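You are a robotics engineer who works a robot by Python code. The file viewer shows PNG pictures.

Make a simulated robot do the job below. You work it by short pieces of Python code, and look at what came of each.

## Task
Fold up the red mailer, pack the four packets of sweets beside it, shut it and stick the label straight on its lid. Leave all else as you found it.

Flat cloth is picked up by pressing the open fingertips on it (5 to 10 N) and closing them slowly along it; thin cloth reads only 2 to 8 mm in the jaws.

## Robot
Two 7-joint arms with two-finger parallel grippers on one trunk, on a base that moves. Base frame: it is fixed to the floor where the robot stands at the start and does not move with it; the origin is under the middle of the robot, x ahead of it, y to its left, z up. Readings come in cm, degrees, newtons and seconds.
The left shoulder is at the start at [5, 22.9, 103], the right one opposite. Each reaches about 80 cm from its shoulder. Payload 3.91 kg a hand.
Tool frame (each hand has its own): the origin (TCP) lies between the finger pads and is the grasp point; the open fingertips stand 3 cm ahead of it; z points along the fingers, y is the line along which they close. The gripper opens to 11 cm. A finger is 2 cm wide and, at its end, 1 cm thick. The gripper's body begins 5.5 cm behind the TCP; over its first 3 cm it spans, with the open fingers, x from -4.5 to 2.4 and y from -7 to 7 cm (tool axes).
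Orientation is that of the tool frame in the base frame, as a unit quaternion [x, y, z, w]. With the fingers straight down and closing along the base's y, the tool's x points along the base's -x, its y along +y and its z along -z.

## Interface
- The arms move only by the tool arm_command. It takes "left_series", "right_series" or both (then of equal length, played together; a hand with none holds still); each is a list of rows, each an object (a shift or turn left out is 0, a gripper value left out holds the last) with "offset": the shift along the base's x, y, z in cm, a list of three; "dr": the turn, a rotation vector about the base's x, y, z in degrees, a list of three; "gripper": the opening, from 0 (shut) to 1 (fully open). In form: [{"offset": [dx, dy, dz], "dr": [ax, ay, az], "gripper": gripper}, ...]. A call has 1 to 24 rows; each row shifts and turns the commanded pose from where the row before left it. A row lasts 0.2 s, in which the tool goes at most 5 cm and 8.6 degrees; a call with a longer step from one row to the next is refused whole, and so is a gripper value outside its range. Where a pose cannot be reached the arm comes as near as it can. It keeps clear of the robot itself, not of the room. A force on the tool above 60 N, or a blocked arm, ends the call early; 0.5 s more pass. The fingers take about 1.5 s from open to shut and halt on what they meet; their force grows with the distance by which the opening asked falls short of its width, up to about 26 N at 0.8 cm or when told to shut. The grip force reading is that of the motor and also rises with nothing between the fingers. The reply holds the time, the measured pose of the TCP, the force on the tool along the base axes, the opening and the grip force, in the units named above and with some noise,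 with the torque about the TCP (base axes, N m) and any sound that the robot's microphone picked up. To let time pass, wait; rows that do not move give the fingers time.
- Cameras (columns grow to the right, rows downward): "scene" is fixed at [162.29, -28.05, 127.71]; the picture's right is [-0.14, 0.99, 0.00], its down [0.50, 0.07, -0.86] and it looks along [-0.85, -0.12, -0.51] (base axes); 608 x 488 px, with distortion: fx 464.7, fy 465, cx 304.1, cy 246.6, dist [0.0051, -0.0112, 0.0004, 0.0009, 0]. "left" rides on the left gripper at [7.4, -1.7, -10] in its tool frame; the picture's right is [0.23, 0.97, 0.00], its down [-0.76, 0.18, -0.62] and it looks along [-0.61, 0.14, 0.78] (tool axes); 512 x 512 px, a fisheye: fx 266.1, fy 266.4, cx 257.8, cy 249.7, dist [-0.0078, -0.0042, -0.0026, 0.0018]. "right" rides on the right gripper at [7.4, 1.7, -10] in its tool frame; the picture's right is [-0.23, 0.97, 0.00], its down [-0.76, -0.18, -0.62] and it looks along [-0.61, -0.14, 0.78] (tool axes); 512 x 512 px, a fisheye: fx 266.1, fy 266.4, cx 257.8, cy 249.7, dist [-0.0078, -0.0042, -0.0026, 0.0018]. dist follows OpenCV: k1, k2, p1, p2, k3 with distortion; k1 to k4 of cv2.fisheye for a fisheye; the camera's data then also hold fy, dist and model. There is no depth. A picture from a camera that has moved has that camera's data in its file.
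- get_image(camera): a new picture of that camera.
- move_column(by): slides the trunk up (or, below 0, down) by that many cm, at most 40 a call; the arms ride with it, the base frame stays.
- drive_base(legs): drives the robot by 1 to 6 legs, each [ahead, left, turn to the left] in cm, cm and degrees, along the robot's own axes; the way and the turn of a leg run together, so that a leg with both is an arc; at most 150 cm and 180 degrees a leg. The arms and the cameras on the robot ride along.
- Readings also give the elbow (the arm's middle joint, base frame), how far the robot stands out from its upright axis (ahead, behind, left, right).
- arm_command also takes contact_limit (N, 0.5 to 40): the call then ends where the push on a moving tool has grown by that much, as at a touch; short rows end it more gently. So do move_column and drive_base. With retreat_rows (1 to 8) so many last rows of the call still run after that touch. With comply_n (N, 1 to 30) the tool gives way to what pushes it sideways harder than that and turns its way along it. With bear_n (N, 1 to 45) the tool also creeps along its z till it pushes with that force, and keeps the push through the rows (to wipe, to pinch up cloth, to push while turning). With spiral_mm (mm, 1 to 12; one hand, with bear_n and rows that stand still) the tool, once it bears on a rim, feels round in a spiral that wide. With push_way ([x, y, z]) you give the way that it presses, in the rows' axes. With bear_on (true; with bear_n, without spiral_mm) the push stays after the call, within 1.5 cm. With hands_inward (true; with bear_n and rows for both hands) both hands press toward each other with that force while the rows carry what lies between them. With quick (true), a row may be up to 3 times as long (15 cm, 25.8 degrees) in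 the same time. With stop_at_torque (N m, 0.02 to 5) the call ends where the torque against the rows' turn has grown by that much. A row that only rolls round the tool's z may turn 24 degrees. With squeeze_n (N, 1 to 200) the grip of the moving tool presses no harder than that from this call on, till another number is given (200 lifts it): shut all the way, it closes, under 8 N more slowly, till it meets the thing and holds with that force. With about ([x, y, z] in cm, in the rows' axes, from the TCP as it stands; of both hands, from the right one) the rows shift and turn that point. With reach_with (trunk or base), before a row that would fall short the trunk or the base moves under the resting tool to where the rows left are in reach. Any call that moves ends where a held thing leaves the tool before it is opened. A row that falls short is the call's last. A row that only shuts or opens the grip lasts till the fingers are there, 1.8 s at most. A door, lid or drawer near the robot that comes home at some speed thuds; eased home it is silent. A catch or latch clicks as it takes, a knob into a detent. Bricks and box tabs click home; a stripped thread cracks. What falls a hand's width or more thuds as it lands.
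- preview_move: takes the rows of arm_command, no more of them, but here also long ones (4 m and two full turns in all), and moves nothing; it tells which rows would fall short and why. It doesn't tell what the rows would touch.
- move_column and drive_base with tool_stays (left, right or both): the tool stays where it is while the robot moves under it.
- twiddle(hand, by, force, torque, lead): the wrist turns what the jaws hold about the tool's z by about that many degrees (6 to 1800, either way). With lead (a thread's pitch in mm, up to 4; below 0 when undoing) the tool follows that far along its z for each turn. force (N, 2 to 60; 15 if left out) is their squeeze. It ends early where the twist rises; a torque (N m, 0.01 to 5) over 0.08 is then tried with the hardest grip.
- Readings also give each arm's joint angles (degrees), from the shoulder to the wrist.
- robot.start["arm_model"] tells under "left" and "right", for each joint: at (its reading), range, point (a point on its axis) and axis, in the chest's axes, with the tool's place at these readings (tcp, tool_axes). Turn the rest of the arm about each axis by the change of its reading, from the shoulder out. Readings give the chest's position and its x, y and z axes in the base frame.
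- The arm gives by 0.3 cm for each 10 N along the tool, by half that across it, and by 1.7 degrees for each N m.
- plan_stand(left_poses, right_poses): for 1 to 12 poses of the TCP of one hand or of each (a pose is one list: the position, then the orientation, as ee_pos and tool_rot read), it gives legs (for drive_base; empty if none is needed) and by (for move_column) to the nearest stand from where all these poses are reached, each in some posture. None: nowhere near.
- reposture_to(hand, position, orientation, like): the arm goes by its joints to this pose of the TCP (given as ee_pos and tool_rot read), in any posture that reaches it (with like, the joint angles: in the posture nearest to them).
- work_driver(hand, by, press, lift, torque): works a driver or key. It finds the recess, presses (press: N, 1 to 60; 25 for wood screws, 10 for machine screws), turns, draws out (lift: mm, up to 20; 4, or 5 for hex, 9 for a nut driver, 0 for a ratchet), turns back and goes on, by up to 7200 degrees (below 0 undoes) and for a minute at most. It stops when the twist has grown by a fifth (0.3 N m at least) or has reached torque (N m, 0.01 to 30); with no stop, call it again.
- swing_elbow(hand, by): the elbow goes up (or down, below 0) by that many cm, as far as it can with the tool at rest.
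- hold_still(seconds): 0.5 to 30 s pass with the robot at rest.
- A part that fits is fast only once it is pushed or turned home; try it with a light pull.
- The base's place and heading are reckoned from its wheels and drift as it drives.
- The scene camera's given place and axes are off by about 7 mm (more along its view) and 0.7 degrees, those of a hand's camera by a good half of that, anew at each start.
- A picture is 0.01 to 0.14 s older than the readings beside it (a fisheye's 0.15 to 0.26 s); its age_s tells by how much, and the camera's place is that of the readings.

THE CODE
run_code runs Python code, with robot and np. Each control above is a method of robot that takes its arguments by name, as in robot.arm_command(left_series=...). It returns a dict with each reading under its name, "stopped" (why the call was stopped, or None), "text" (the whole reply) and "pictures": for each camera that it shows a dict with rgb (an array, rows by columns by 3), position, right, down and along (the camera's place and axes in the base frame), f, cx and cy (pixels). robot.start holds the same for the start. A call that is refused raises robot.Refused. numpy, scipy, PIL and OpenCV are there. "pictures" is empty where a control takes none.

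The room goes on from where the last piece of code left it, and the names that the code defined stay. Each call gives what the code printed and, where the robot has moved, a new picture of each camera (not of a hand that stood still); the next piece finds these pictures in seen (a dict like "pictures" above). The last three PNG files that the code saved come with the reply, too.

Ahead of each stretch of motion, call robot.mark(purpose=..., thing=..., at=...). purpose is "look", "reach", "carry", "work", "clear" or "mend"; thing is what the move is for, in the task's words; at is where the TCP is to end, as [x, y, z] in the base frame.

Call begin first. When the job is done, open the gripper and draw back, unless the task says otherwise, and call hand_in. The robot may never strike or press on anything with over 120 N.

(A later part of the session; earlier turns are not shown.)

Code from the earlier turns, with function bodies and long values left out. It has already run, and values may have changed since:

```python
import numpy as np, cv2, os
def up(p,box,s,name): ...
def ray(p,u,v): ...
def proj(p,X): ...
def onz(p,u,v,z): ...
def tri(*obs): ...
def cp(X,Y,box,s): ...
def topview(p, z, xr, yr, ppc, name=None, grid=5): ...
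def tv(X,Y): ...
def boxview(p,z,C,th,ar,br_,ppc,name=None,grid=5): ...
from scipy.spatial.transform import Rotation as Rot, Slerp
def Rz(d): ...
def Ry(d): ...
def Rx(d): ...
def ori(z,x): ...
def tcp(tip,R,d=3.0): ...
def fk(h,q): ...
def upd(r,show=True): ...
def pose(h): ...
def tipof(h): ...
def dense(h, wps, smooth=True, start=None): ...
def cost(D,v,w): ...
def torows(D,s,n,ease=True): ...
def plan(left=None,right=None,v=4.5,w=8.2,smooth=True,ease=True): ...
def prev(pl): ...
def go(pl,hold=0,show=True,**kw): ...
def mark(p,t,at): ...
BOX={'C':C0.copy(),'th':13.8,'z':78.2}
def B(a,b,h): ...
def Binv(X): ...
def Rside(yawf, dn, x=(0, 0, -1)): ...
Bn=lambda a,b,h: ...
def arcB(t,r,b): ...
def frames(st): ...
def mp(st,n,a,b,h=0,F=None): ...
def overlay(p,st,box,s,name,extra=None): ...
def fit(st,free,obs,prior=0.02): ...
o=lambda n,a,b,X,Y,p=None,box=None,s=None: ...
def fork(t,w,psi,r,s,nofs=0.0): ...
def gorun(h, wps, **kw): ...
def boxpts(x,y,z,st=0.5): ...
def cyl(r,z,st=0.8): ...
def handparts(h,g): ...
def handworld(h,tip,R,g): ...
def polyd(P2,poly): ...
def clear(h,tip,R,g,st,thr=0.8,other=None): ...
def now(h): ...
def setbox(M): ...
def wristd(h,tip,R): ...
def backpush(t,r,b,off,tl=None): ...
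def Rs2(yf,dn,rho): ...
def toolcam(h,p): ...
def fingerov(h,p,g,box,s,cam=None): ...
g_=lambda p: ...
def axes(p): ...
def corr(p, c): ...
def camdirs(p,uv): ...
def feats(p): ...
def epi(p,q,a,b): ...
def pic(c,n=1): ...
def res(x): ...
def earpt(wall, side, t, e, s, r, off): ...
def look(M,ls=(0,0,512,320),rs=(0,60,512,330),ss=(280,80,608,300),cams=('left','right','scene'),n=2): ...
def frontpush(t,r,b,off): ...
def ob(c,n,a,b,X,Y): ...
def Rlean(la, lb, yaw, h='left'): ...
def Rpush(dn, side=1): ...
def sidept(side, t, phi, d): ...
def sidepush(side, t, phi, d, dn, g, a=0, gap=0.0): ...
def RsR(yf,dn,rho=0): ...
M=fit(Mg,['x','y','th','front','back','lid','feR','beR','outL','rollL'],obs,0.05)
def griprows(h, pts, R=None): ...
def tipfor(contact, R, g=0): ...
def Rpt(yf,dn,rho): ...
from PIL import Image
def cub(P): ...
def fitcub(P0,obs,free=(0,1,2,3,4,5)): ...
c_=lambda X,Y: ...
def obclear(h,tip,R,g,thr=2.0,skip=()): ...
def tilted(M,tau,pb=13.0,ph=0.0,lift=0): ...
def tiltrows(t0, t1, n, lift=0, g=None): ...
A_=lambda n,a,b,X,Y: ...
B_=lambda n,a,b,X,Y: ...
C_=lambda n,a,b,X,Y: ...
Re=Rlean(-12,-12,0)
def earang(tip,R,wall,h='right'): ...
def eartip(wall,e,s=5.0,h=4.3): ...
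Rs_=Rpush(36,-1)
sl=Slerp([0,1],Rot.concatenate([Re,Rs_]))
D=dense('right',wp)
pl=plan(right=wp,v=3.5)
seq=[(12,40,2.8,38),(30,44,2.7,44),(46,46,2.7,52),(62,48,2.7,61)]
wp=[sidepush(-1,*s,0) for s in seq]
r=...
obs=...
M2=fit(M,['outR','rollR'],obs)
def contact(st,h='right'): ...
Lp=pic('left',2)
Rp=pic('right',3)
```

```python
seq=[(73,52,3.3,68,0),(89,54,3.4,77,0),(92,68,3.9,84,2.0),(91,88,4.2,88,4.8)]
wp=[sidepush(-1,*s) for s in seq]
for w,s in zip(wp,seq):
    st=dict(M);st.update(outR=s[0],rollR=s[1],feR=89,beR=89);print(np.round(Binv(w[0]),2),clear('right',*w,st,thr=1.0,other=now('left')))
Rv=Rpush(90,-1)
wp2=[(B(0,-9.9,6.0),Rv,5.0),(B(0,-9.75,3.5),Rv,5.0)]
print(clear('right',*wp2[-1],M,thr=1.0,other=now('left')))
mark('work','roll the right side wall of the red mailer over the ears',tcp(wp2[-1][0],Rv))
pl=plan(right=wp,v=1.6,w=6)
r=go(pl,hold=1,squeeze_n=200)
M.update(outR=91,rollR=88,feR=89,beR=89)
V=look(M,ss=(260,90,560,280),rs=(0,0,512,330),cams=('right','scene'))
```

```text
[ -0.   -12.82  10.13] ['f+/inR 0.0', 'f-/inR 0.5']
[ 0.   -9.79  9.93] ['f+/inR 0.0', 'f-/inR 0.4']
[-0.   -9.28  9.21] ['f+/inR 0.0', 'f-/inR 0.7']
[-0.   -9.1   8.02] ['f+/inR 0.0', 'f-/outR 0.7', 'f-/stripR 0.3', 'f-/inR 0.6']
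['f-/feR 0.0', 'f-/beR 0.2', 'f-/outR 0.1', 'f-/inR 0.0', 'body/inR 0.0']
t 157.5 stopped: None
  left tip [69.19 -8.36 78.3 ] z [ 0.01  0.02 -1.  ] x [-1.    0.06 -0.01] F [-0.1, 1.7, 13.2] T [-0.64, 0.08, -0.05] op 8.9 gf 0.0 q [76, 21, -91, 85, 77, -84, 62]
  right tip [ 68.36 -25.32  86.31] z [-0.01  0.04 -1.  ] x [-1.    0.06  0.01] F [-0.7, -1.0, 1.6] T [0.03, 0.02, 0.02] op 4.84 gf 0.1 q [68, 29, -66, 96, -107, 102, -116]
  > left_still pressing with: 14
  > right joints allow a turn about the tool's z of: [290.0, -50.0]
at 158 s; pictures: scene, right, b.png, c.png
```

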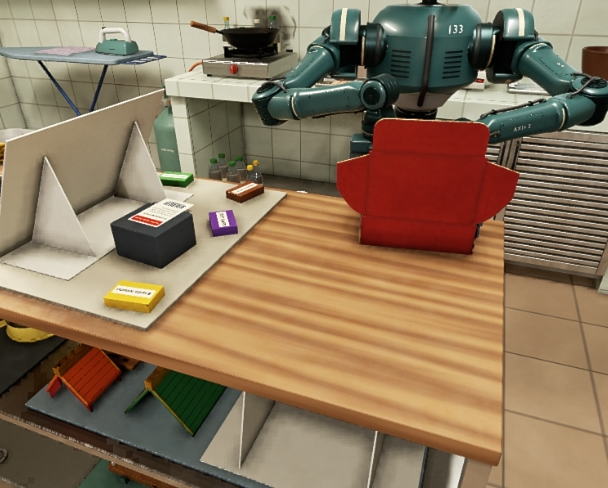

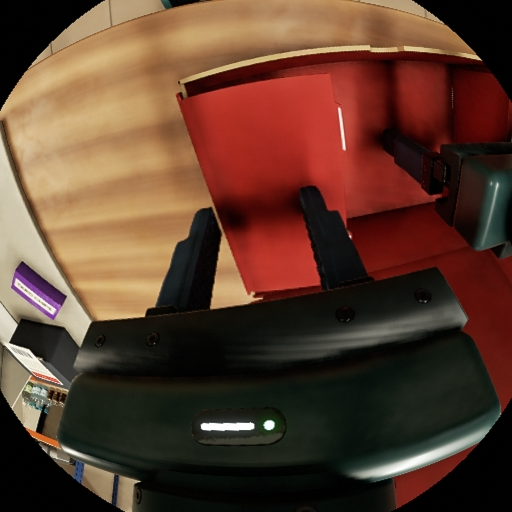

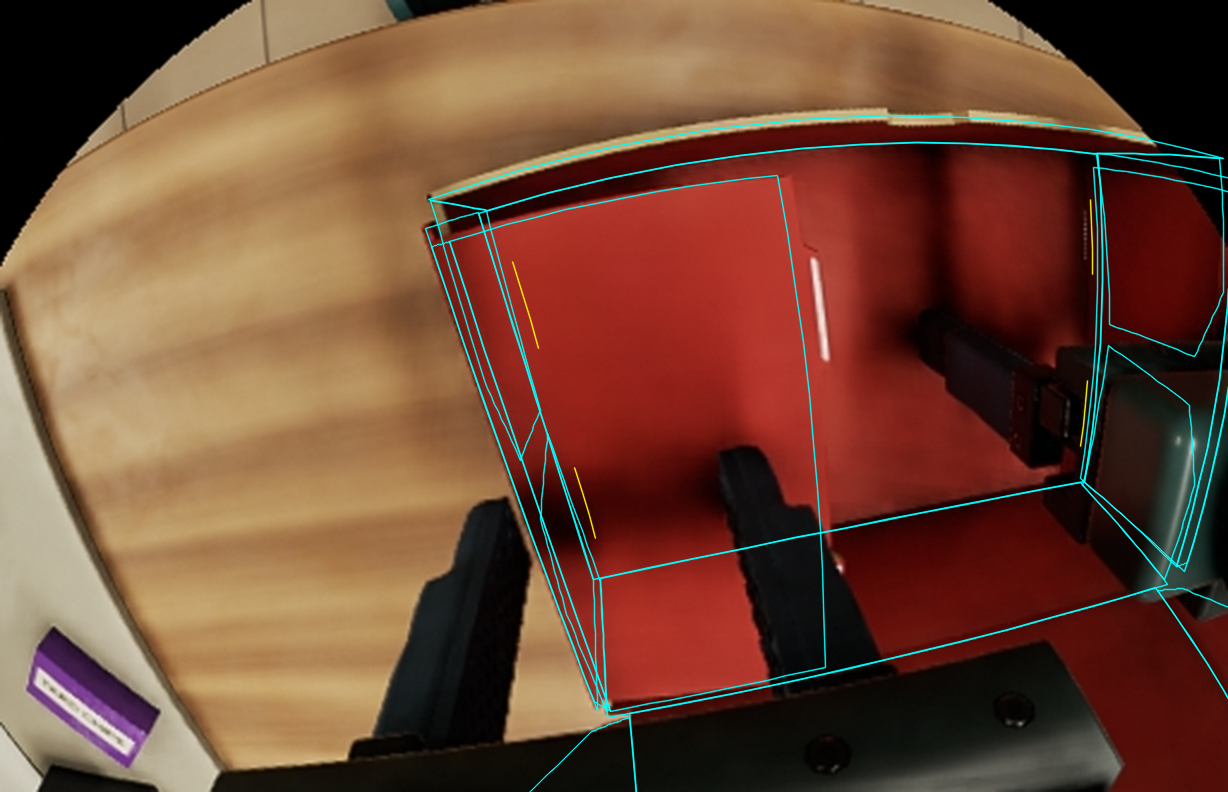

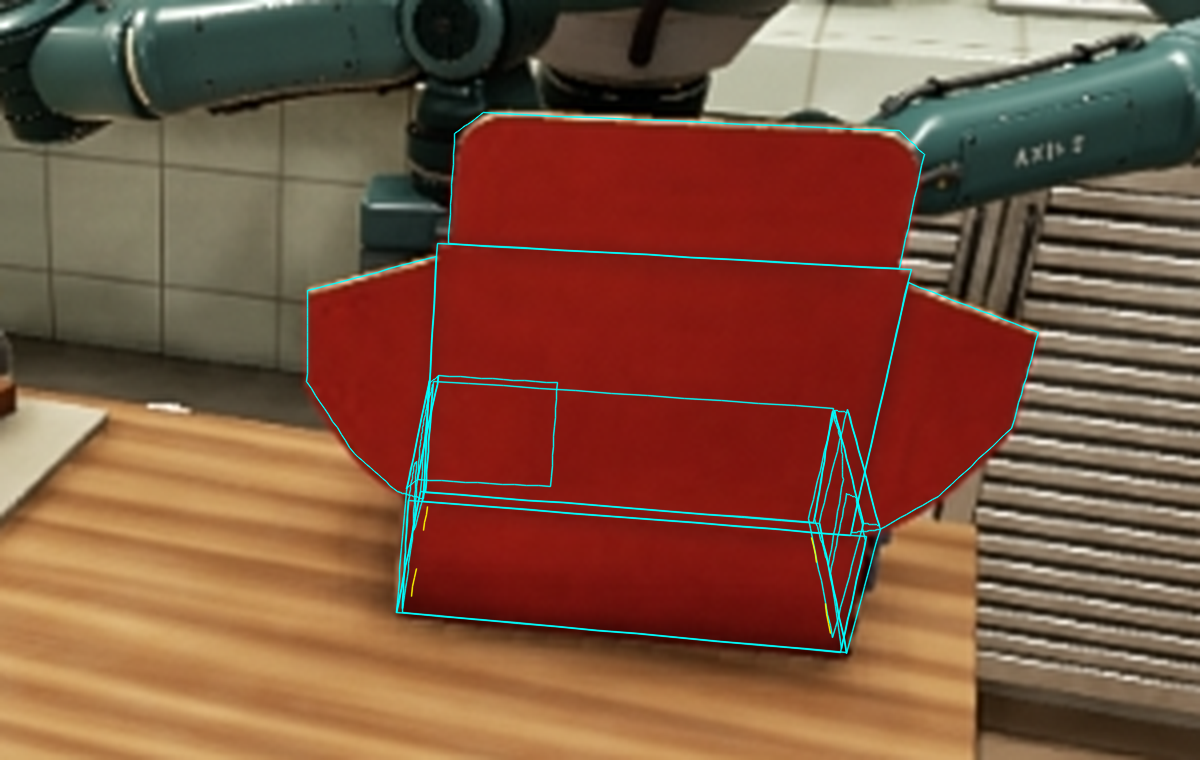

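```python
mark('work','roll the right side wall of the red mailer down over the ears',tcp(B(0,-11.35,1.6),Rv))
pts=[((0,-9.45,7.9),5.8),((0,-9.75,7.4),6.1),((0,-9.75,6.4),6.1),((0,-9.75,5.4),5.7),((0,-9.75,4.4),5.3),((0,-9.75,3.6),5.0),((0,-9.8,3.4),4.7)]
r=upd(robot.arm_command(right_series=griprows('right',pts,Rv)))
M.update(rollR=140);V=look(M,rs=(60,0,460,300),cams=('right',))
print(Binv(tipof('right')))
```

```text
t 159.4 stopped: None
  left tip [69.19 -8.36 78.29] z [ 0.01  0.02 -1.  ] x [-1.    0.06 -0.01] F [1.1, 1.3, 14.1] T [-0.62, 0.07, -0.06] op 8.9 gf 0.1 q [76, 21, -91, 85, 77, -84, 62]
  right tip [ 68.03 -26.14  81.58] z [ 0.01  0.01 -1.  ] x [-1.    0.06 -0.01] F [0.7, 1.2, 2.0] T [0.08, 0.02, -0.05] op 4.69 gf 0.5 q [64, 30, -70, 95, -112, 98, -116]
  > left_still pressing with: 14
  > right joints allow a turn about the tool's z of: [300.0, -60.0]
[-0.22 -9.79  3.36]
at 159 s; pictures: scene, right, b.png
```

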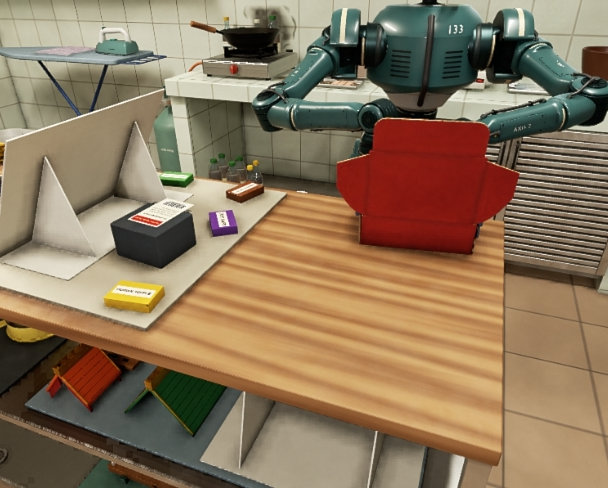

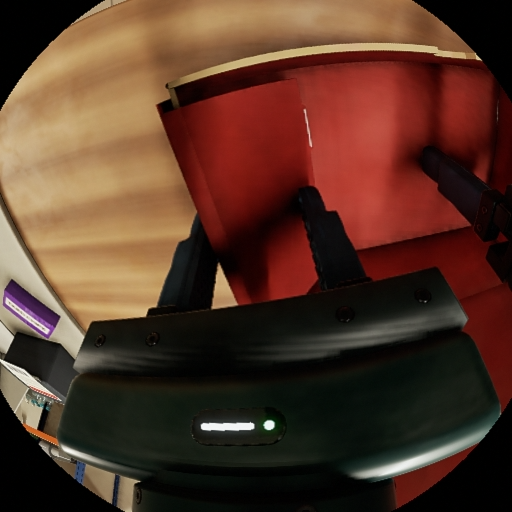

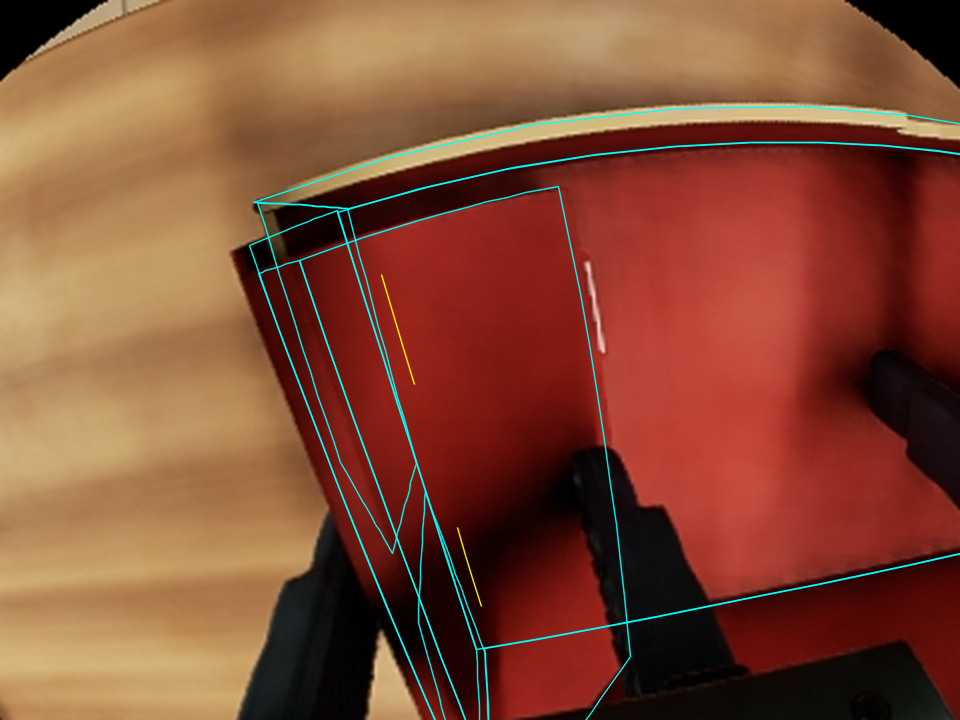

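```python
pts=[((0,-10.0,3.2),4.2),((0,-10.3,2.9),3.6),((0,-10.6,2.6),3.0),((0,-10.9,2.2),2.4),((0,-11.15,1.9),1.8),((0,-11.3,1.7),1.3),((0,-11.35,1.6),0.8),((0,-11.35,1.6),0.6),((0,-11.35,1.6),0.6)]
r=upd(robot.arm_command(right_series=griprows('right',pts,Rv)))
M.update(rollR=180,outR=90,feR=90,beR=90);V=look(M,rs=(60,0,460,300),ss=(260,90,560,280))
print(Binv(tipof('right')))
def Rptl(yf,dn):
    y=np.radians(yf);d=np.radians(dn);return Rz(BOX['th'])*ori([np.cos(d)*np.sin(y),-np.cos(d)*np.cos(y),-np.sin(d)],[0,0,1])
```

```text
t 161.3 stopped: None
  left tip [69.16 -8.35 78.29] z [ 0.01  0.02 -1.  ] x [-1.    0.06 -0.01] F [1.9, 1.0, 12.9] T [-0.64, 0.05, 0.03] op 8.94 gf 0.1 q [76, 21, -91, 85, 77, -84, 62]
  right tip [ 68.4  -27.11  80.78] z [ 0.    0.02 -1.  ] x [-1.    0.06  0.  ] F [-4.3, 8.8, 20.1] T [0.7, 0.17, -0.18] op 1.75 gf 21.0 q [63, 31, -70, 94, -111, 96, -119]
  > left_mean force: [1.8, -0.46, 12.54]
  > left_still pressing with: 14
  > right_mean force: [-4.05, 9.33, 19.07]
  > right joints allow a turn about the tool's z of: [300.0, -50.0]
[  0.21 -10.73   2.56]
at 161 s; pictures: scene, right, a.png, b.png, c.png
```

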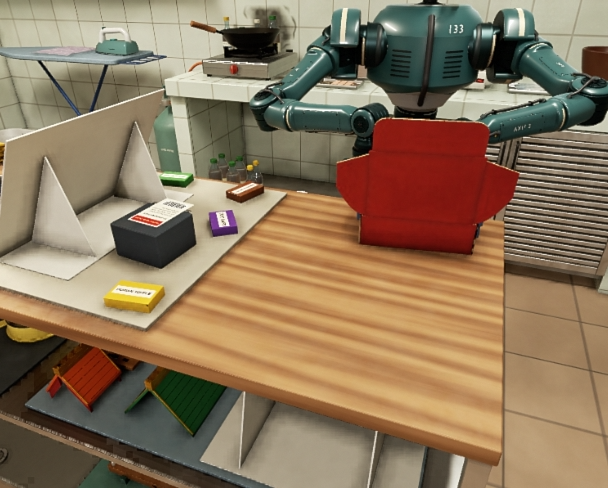

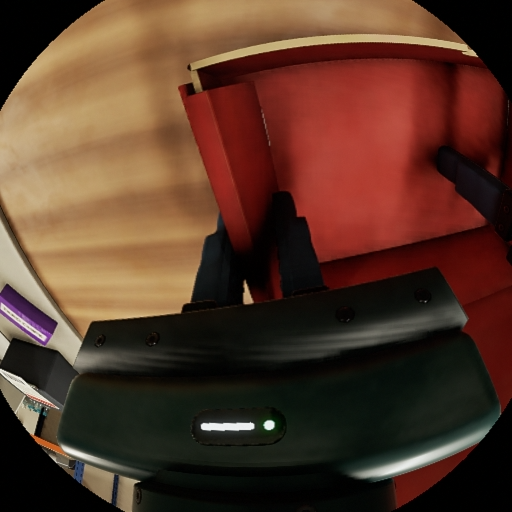

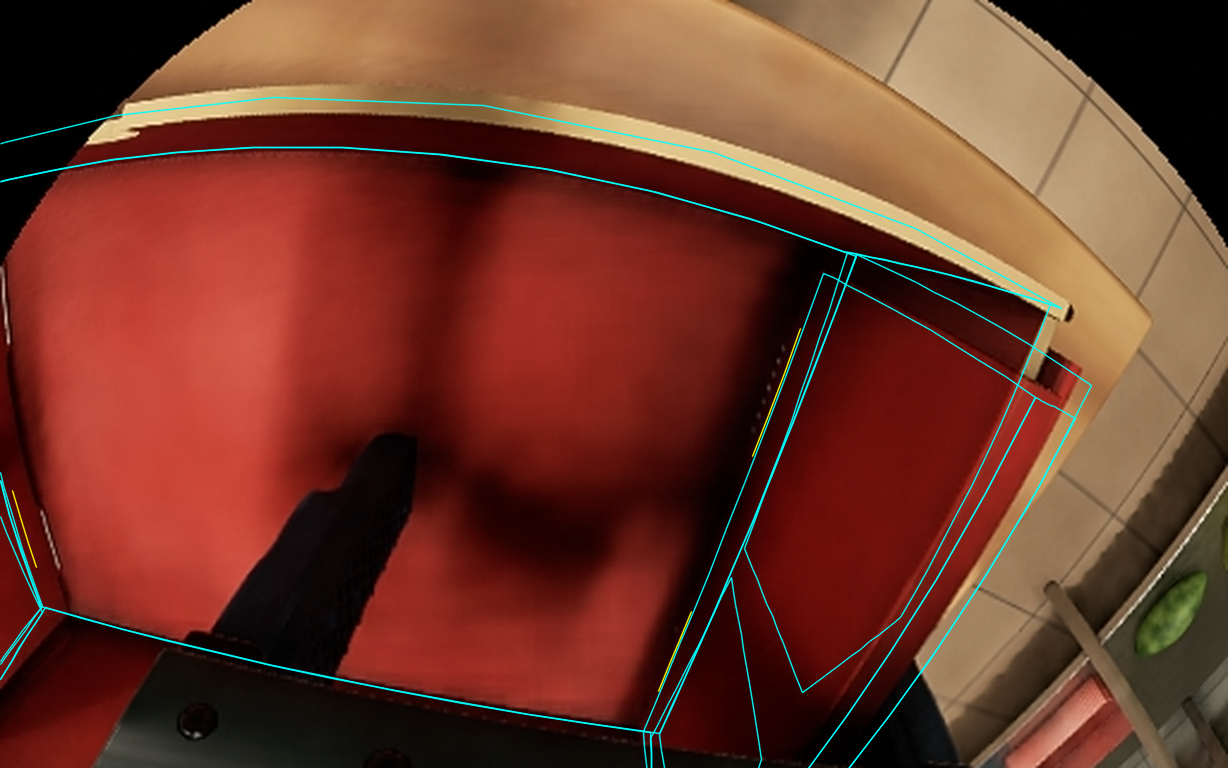

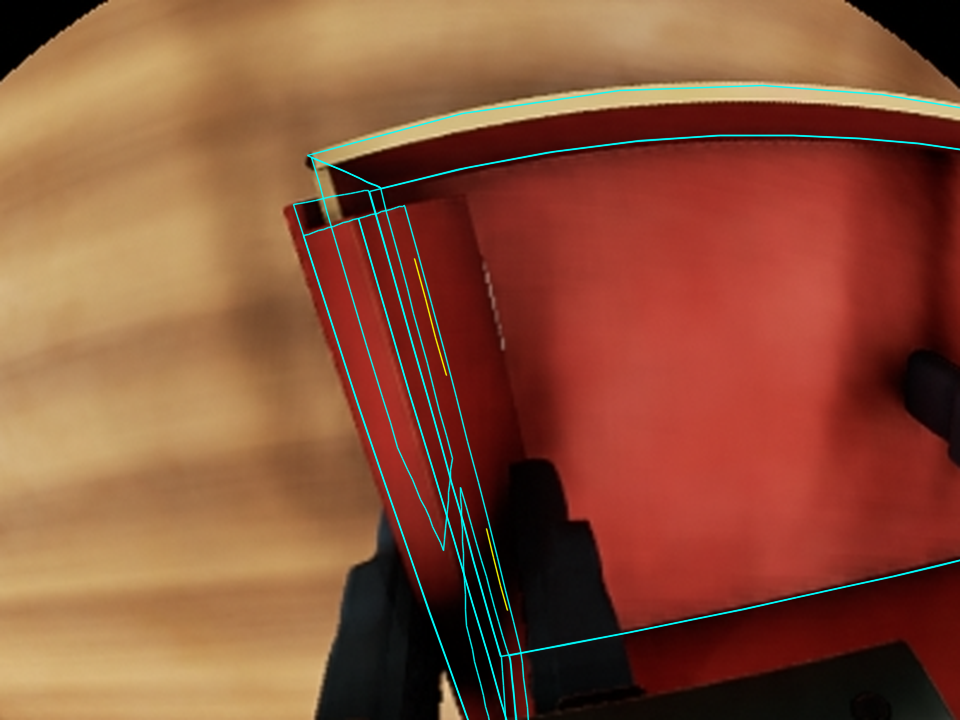

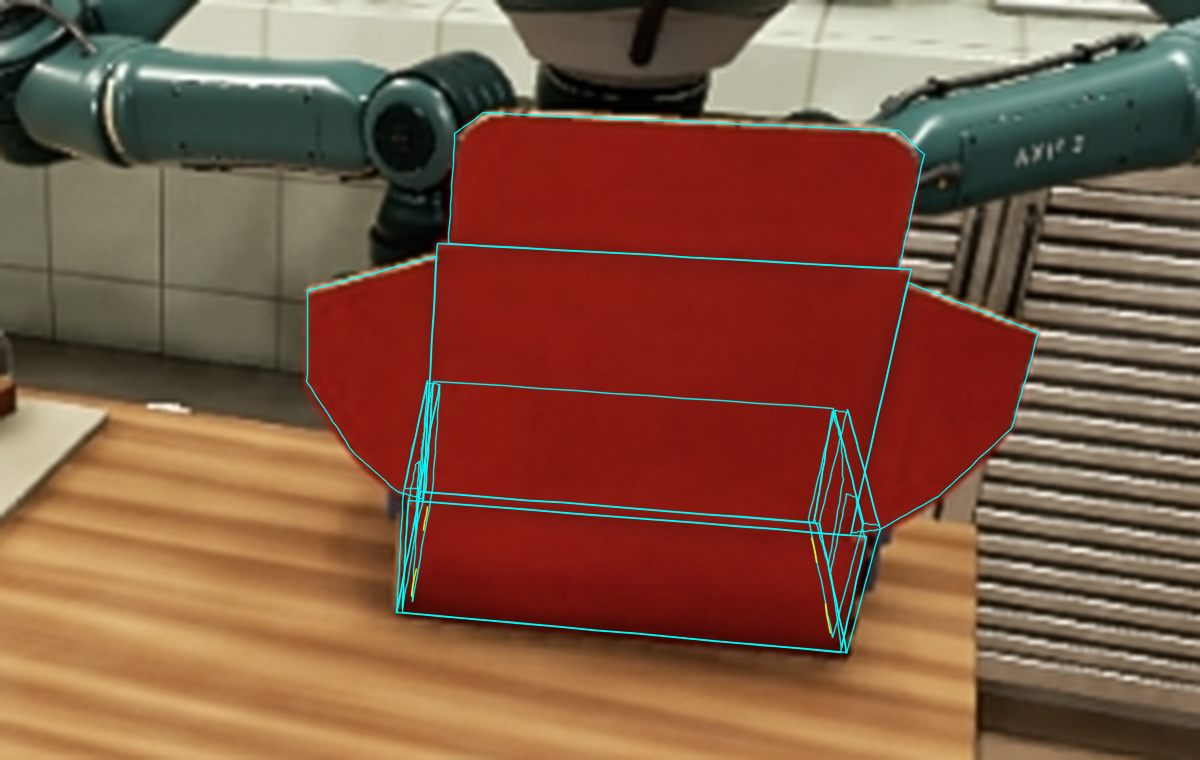

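```python
r=upd(robot.arm_command(right_series=[{'offset':[0,0,0.6]},{'offset':[0,0,0.5],'gripper':0.02},{'offset':[0,0,0.15]},{},{}]))
V=look(M,rs=(60,0,460,300),cams=('left','right'))
print(Binv(tipof('right')))
```

```text
t 162.4 stopped: None
  left tip [69.28 -8.37 78.37] z [ 0.    0.02 -1.  ] x [-1.    0.06 -0.  ] F [-1.8, -0.9, 14.5] T [-0.67, 0.12, -0.09] op 8.93 gf 0.0 q [76, 21, -91, 85, 77, -84, 62]
  right tip [ 68.35 -27.89  80.97] z [-0. -0. -1.] x [-1.    0.06  0.  ] F [2.6, 1.2, -3.3] T [0.12, -0.06, -0.01] op 0.85 gf 21.4 q [64, 32, -70, 95, -111, 97, -118]
  > left_mean force: [-2.36, -0.05, 14.94]
  > left_still pressing with: 14
  > right_mean force: [1.83, 1.36, -2.72]
  > right joints allow a turn about the tool's z of: [300.0, -50.0]
[  0.2  -11.51   2.75]
at 162 s; pictures: scene, right, a.png, b.png
```

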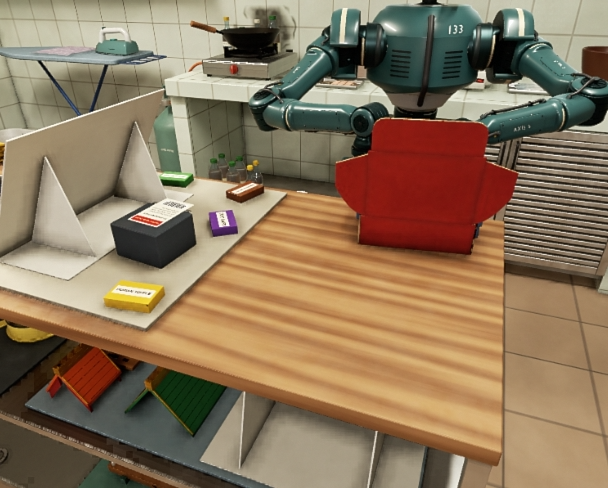

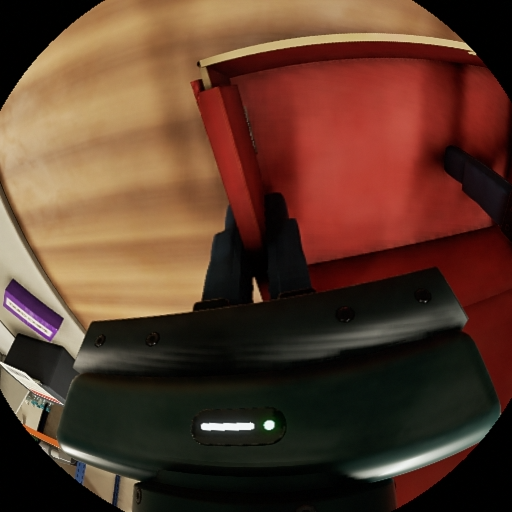

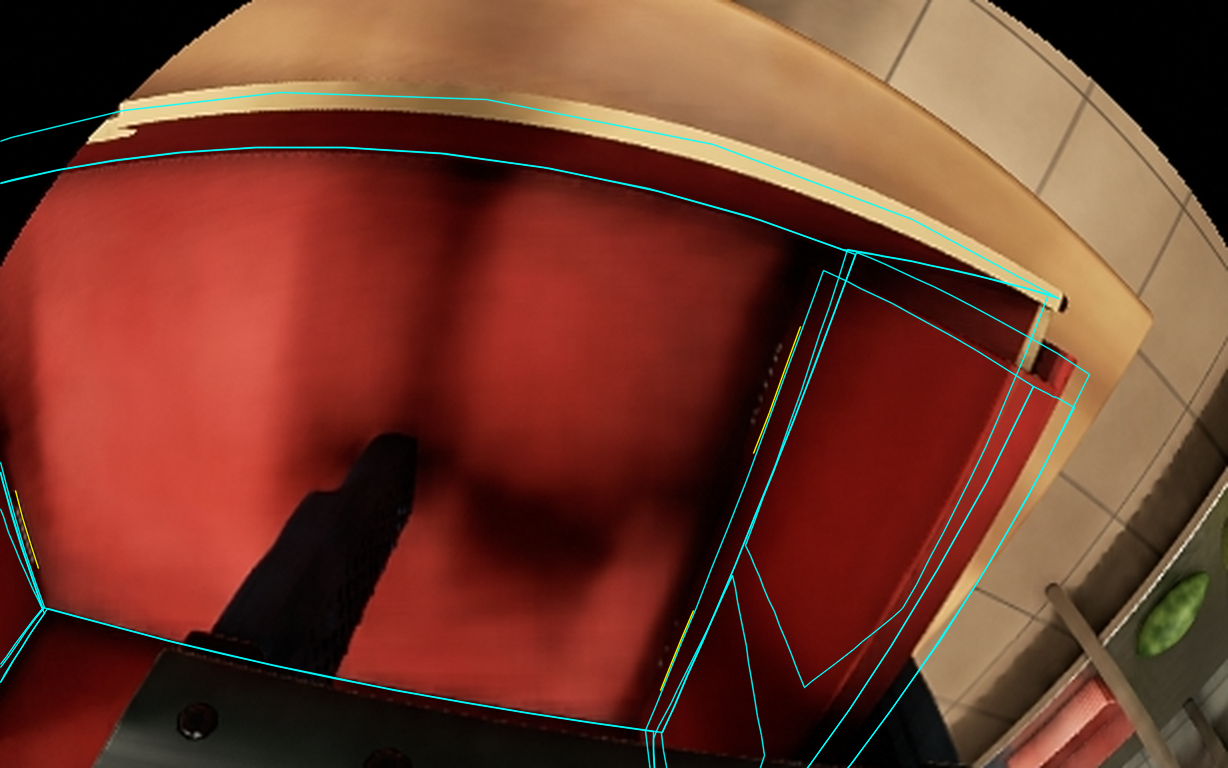

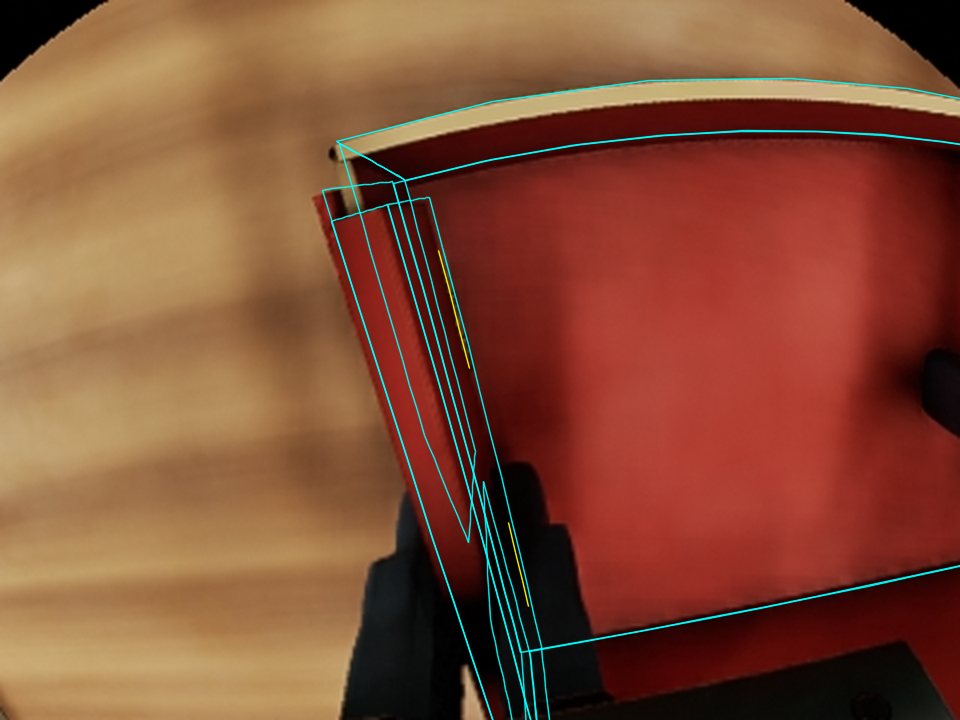

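```python
M.update(front=87,back=87,outL=89)
for yf in(15,22,29,36):
    for dn in(16,22,28,34):
        R=Rptl(yf,dn);T=tipfor(B(-5.0,-11.0,7.4),R)
        st=dict(M);print(yf,dn,np.round(Binv(T),1),[c for c in clear('left',T,R,0,st,thr=1.5,other=now('right')) if c[0]!='f' or 'front' in c],wristd('left',T,R))
```

```text
15 16 [ -4.9 -11.3   8.3] ['f+/front 1.3', 'body/front 0.0', 'hands 2.3'] 40.6
15 22 [ -4.9 -11.3   8.3] ['body/front 0.5', 'hands 2.1'] 40.2
15 28 [ -4.9 -11.4   8.2] ['hands 1.4'] 40.0
15 34 [ -4.9 -11.5   8.2] ['hands 0.6'] 40.1
22 16 [ -4.9 -11.2   8.3] ['f+/front 1.3', 'body/front 0.0', 'hands 2.6'] 38.9
22 22 [ -4.9 -11.3   8.3] ['body/front 0.5', 'hands 2.3'] 38.5
22 28 [ -4.8 -11.4   8.2] ['hands 1.4'] 38.4
22 34 [ -4.8 -11.5   8.2] ['hands 0.5'] 38.6
29 16 [ -4.9 -11.2   8.3] ['f+/front 1.3', 'body/front 0.1', 'hands 2.7'] 37.5
29 22 [ -4.8 -11.3   8.3] ['body/front 0.6', 'hands 2.0'] 37.1
29 28 [ -4.8 -11.4   8.2] ['hands 1.1'] 37.1
29 34 [ -4.7 -11.5   8.2] ['hands 0.2'] 37.4
36 16 [ -4.8 -11.2   8.3] ['f+/front 1.3', 'body/front 1.1', 'hands 2.7'] 36.5
36 22 [ -4.8 -11.3   8.3] ['f+/front 1.5', 'body/front 1.4', 'hands 1.8'] 36.1
36 28 [ -4.7 -11.4   8.2] ['hands 0.8'] 36.1
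36 34 [ -4.7 -11.4   8.2] ['hands 0.2'] 36.5
at 162 s; pictures: none, as the robot has not moved
```

```python
Rl=Rptl(36,20);T=tipfor(B(-5.3,-10.95,7.35),Rl);zl=Rl.apply([0,0,1])
R0_=pose('left')[1];sl=Slerp([0,1],Rot.concatenate([R0_,Rl]))
pre=T+[0,0,1.2]
wpl=[(B(0,8.0,5.0),R0_,8.6),(B(-0.8,7.6,9.8),sl(0.04),8.0),(B(-5,3.5,12.5),sl(0.35),4.5),(B(-8.2,-3.5,12.0),sl(0.85),0.5),(pre-3*zl,Rl,0),(pre,Rl,0)]
D=dense('left',wpl)
for i in list(range(0,600,30))+[599]:
    Ti=D[0][i]+D[1][i].apply([0,0,3]);print(i,np.round(Binv(Ti),1),round(D[2][i],1),clear('left',Ti,D[1][i],D[2][i],M,thr=1.0,other=now('right')))
pl=plan(left=wpl);prev(pl)
```

```text
0 [-0.   8.   0.2] 8.9 ['f+/base 1.0', 'f+/feL 0.8', 'f+/beL 0.8', 'f+/outL 0.4', 'f+/stripL 0.7', 'f+/table 0.4', 'f-/base 0.1', 'f-/table 0.3']
30 [-0.   8.   4.5] 8.6 ['f+/feL 0.8', 'f+/beL 0.7', 'f+/outL 0.3', 'f+/stripL 0.6']
60 [-0.6  7.7  9.2] 8.1 []
90 [-1.4  7.2 10.5] 7.5 []
120 [-2.2  6.5 11.3] 6.9 []
150 [-3.1  5.8 11.9] 6.2 []
180 [-3.9  4.9 12.3] 5.6 []
210 [-4.6  4.1 12.5] 5.0 []
240 [-5.1  3.3 12.5] 4.4 []
270 [-5.7  2.6 12.5] 3.9 []
300 [-6.2  1.9 12.5] 3.5 []
330 [-6.7  1.3 12.4] 3.0 []
360 [-7.2  0.6 12.4] 2.6 []
390 [-7.6 -0.1 12.3] 2.1 []
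420 [-7.9 -0.9 12.3] 1.7 []
450 [-8.1 -1.8 12.2] 1.2 []
480 [-8.2 -2.8 12.1] 0.8 []
510 [-8.1 -4.  11.9] 0.4 ['hands 3.8']
540 [-7.8 -5.9 11.5] 0.2 ['hands 3.0']
570 [-7.  -8.2 10.7] 0.1 ['hands 2.4']
599 [ -5.1 -11.2   9.4] 0.0 ['hands 1.8']
rows 20 | every row is in reach
at 162 s; pictures: scene
```

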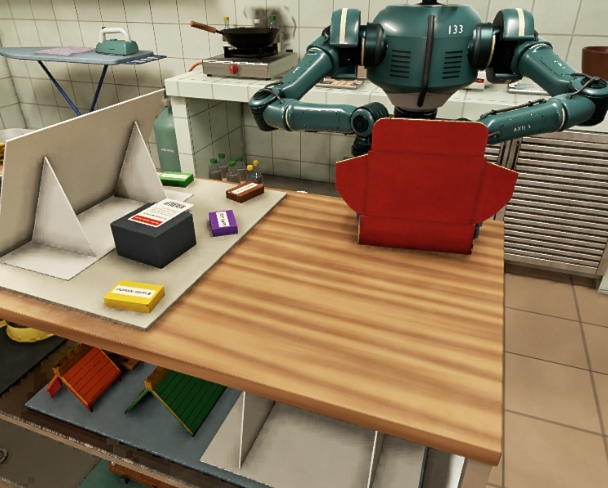

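```python
wpl[0]=(B(0,8.1,5.0),R0_,9.2);wpl[1]=(B(-0.8,7.8,9.8),sl(0.04),8.6)
pl=plan(left=wpl,w=8.4);n=len(pl['left_series'])
pl['left_series'][0]['offset'][2]+=0.4
pl['right_series']=[{'offset':[0,0,-0.2]}]+[{} for i in range(n-1)]
mark('reach','top of the right side wall of the red mailer',tcp(pre,Rl))
r=go(pl)
print(Binv(tipof('left')),Binv(tipof('right')))
V=look(M,ls=(60,40,460,340),rs=(60,0,460,300),cams=('left','right'))
```

```text
t 166.8 stopped: None
  left tip [ 62.81 -27.29  87.21] z [ 0.49 -0.81 -0.34] x [ 0.18 -0.28  0.94] F [0.0, -0.6, 0.3] T [-0.03, -0.03, -0.02] op 0.0 gf 20.4 q [12, 6, -42, 116, 27, -51, 168]
  right tip [ 68.45 -27.7   80.87] z [-0. -0. -1.] x [-1.    0.06  0.  ] F [1.1, -0.6, 2.8] T [0.05, 0.01, 0.0] op 0.87 gf 21.7 q [64, 32, -70, 95, -111, 98, -118]
  > left joints allow a turn about the tool's z of: [360.0, -10.0]
  > right joints allow a turn about the tool's z of: [300.0, -50.0]
[ -5.37 -11.25   8.99] [  0.29 -11.32   2.65]
at 167 s; pictures: scene, left, a.png, b.png
```

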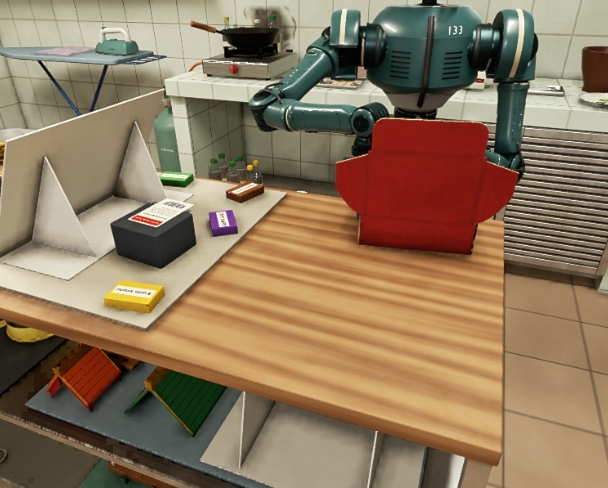

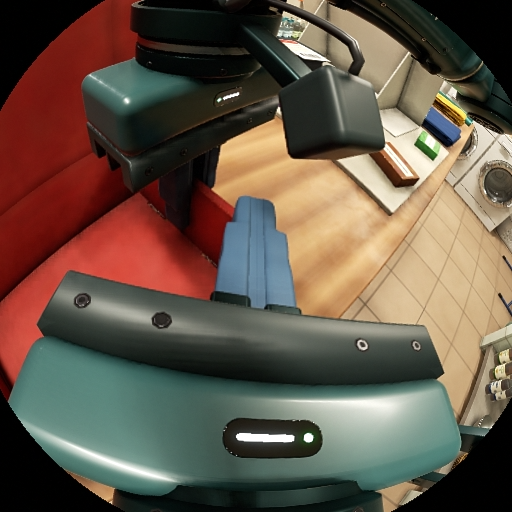

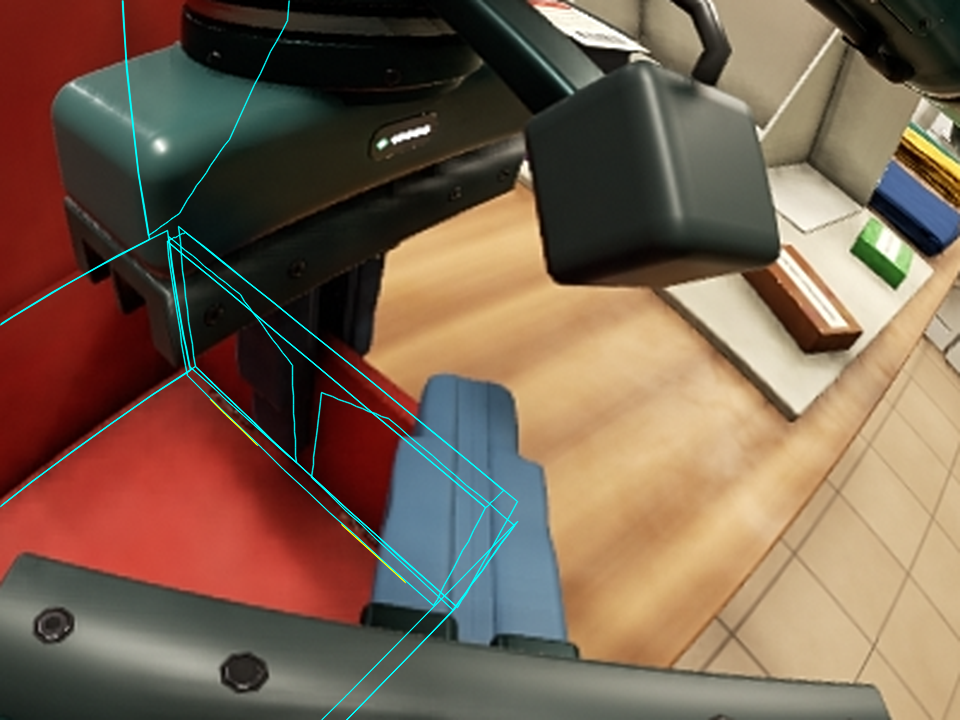

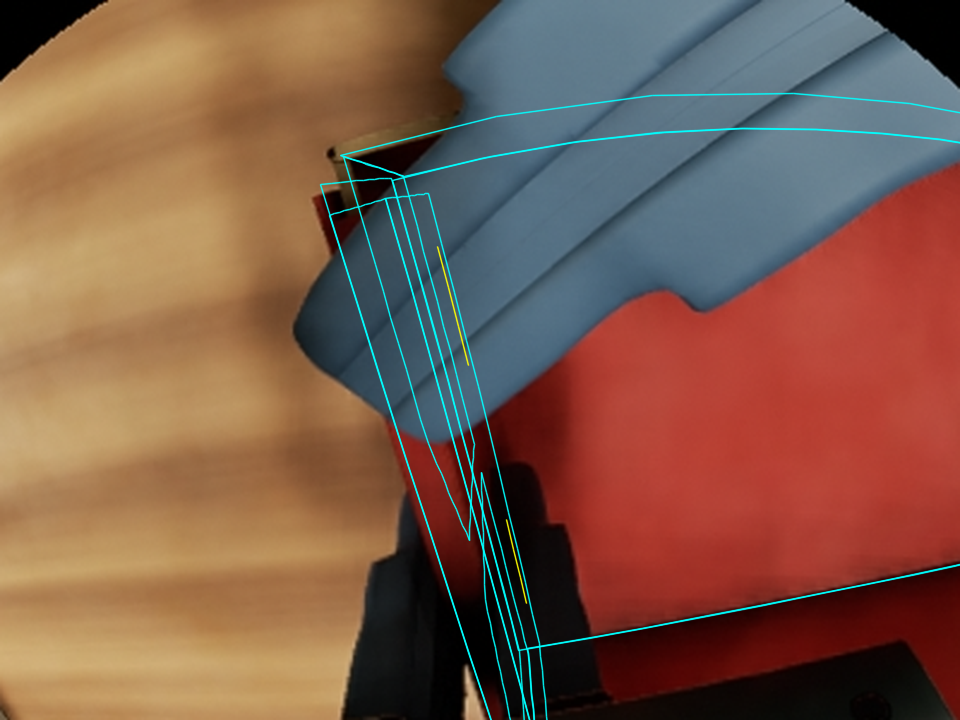

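```python
mark('work','press the right inner wall of the red mailer into its slots',tcp(T-[0,0,0.3],Rl))
inw=(B(0,1,0)-B(0,0,0))
r=upd(robot.arm_command(left_series=[{'offset':(0.15*inw+[0,0,-0.4]).tolist()},{'offset':[0,0,-0.3]},{'offset':[0,0,-0.2]}],right_series=[{'gripper':0},{},{}],squeeze_n=3))
print(Binv(tipof('left')))
r=upd(robot.arm_command(left_series=[{} for i in range(6)],bear_n=26,push_way=[0,0,-1]))
print(Binv(tipof('left')),Binv(tipof('right')))
```

```text
t 167.7 stopped: None
  left tip [ 62.91 -27.2   86.42] z [ 0.48 -0.81 -0.34] x [ 0.18 -0.29  0.94] F [-0.1, -0.1, 0.2] T [-0.01, -0.03, 0.0] op 0.0 gf 20.7 q [8, 3, -38, 116, 29, -52, 161]
  right tip [ 68.45 -27.71  80.84] z [-0. -0. -1.] x [-1.    0.06  0.  ] F [-0.6, -0.3, 3.1] T [0.08, -0.01, -0.03] op 0.94 gf 4.5 q [64, 32, -70, 95, -111, 97, -118]
  > left joints allow a turn about the tool's z of: [360.0, 0.0]
  > right joints allow a turn about the tool's z of: [300.0, -50.0]
[ -5.27 -11.16   8.2 ]
t 169.1 stopped: None
  left tip [ 62.89 -26.94  86.  ] z [ 0.49 -0.82 -0.29] x [ 0.16 -0.24  0.96] F [-1.3, 3.5, 26.3] T [-0.61, -0.15, -0.11] op 0.0 gf 20.0 q [6, 4, -38, 114, 31, -48, 159]
  right tip [ 68.46 -27.79  80.81] z [-0. -0. -1.] x [-1.    0.06  0.  ] F [1.9, -1.6, 0.0] T [0.06, 0.0, 0.02] op 0.99 gf 4.6 q [64, 32, -70, 94, -112, 97, -119]
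  > left_mean force: [-1.53, 1.85, 15.85]
  > right_mean force: [2.02, -1.19, 1.15]
  > left joints allow a turn about the tool's z of: [360.0, 0.0]
  > heard: click, click
[ -5.3  -10.89   7.78] [  0.31 -11.41   2.59]
at 169 s; pictures: scene, left
```

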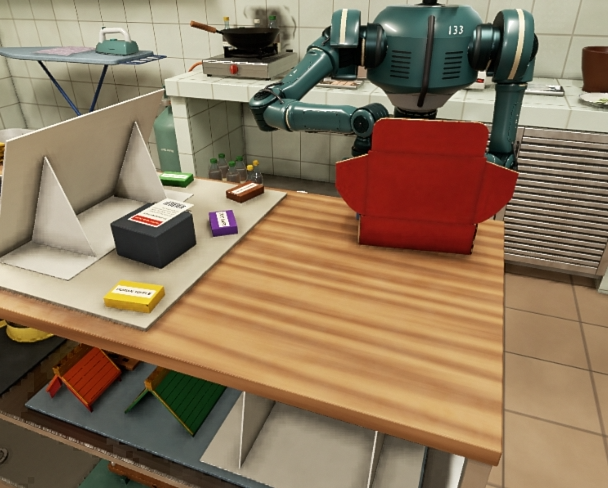

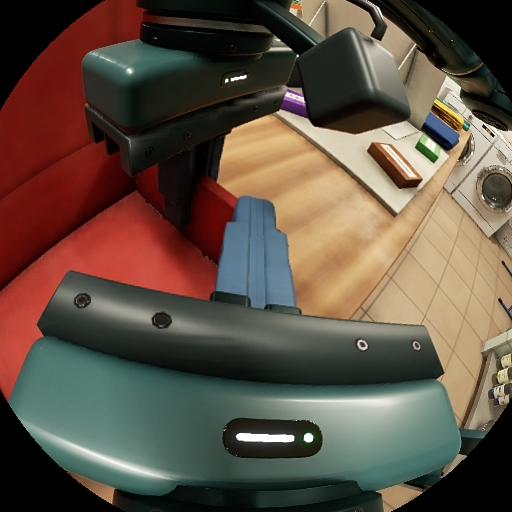

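```python
def P7(tip,R): return [float(x) for x in np.r_[tcp(tip,R),R.as_quat()]]
def Rg(yawx,lean=0,az=180):
    # tool x (camera side) toward azimuth yawx; wrist leans by lean toward azimuth az
    a=np.radians(az);l=np.radians(lean);y=np.radians(yawx)
    return ori([-np.sin(l)*np.cos(a),-np.sin(l)*np.sin(a),-np.cos(l)],[np.cos(y),np.sin(y),0])
ty=np.array([100.87,-66.94,78.7])
for yx in(174.8,-5.2,84.8,-95.2):
    for lean in(0,15,28):
        if abs(abs(yx)-90)<20 and lean>0: continue
        r_=robot.plan_stand(right_poses=[P7(ty,Rg(yx,lean,174.8))]);print(yx,lean,r_['text'])
print(robot.start['text'][:1500])
```

```text
174.8 0 legs: [[120.0, -60.0, 0.0], [0.0, 0.0, -30.0]]
by: 0.0
174.8 15 legs: [[120.0, -60.0, 0.0], [0.0, 0.0, -30.0]]
by: -10.0
174.8 28 legs: [[-7.5, -37.5, 0.0], [0.0, 0.0, 60.0]]
by: -10.0
-5.2 0 legs: [[120.0, -60.0, 0.0], [0.0, 0.0, -30.0]]
by: 0.0
-5.2 15 legs: [[120.0, -60.0, 0.0], [0.0, 0.0, -30.0]]
by: -10.0
-5.2 28 legs: [[-7.5, -37.5, 0.0], [0.0, 0.0, 60.0]]
by: -10.0
84.8 0 legs: [[120.0, -60.0, 0.0], [0.0, 0.0, -30.0]]
by: 0.0
-95.2 0 legs: [[120.0, -60.0, 0.0], [0.0, 0.0, -30.0]]
by: 0.0
time_s: 0.0
left_ee_pos: [47.99, 4.94, 102.09]
left_tool_rot: [-0.001, 1.0, 0.0, 0.0]
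left_force: [-0.1, 0.1, 0.7]
left_ft_torque: [-0.01, -0.03, 0.01]
left_opening: 11.02
left_finger_force: 0.1
left_joint angles: [98.6, 14.4, -68.1, 77.5, 93.4, -115.2, 65.6]
left_elbow: [34.9, 28.84, 108.41]
right_ee_pos: [35.5, -26.35, 101.21]
right_tool_rot: [0.0, 1.0, 0.0, 0.001]
right_force: [-0.2, 0.1, 0.4]
right_ft_torque: [0.05, 0.03, 0.02]
right_opening: 11.02
right_finger_force: 0.2
right_joint angles: [100.4, 61.2, -67.4, 117.5, -69.3, 115.2, -118.0]
right_elbow: [20.88, -49.17, 106.66]
trunk travel left (down, up): [-25.0, 25.3]
robot x, y, heading: [0.13, -0.07, 0.1]
stands out: [52.6, 29.5, 35.9, 56.0]
chest position: [-0.05, -0.13, 103.04]
chest axes: [[1.0, 0.0, 0.0], [0.0, 1.0, 0.0], [0.0, 0.0, 1.0]]
at 169 s; pictures: scene
```

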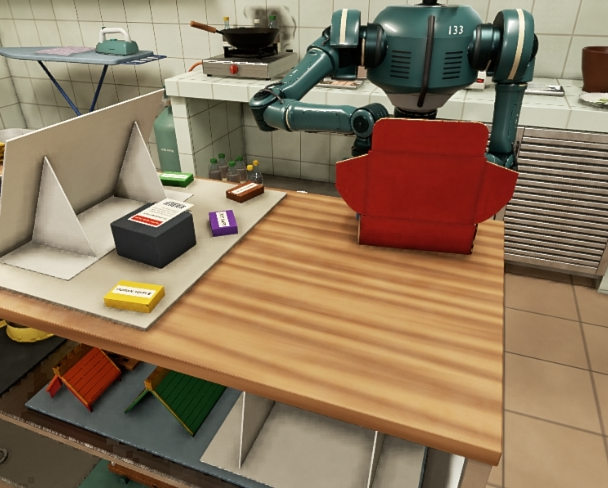

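```python
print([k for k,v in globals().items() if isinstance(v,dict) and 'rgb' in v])
P=robot.start['pictures']
Image.fromarray(np.hstack([g_(P['left'])['rgb'],g_(P['right'])['rgb']])).resize((1536,768),Image.LANCZOS).save('a.png')
Image.fromarray(P['scene']['rgb']).resize((1216,976),Image.LANCZOS).save('b.png')
for lean in(20,24,32,36,40,45,50,55,60,70):
    r_=robot.plan_stand(right_poses=[P7(ty,Rg(-5.2,lean,174.8))]);print(lean,r_['text'].replace('\n',' '))
```

```text
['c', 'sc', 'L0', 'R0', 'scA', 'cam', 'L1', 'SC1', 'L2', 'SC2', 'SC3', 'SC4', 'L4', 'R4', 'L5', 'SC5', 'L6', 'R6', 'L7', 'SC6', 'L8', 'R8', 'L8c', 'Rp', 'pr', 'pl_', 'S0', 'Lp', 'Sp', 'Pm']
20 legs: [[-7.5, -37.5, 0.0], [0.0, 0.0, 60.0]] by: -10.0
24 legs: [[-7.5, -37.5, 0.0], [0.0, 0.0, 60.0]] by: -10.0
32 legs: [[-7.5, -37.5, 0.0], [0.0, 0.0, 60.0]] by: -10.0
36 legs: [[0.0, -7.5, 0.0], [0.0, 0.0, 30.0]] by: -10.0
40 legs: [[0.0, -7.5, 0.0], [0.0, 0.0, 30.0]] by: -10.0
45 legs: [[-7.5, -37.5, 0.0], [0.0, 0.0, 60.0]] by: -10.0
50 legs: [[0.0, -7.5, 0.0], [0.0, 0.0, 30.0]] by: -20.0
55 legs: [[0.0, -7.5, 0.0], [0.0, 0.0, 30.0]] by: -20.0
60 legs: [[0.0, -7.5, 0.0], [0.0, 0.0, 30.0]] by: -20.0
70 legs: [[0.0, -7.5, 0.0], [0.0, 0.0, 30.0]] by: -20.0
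at 169 s; pictures: scene, a.png, b.png
```

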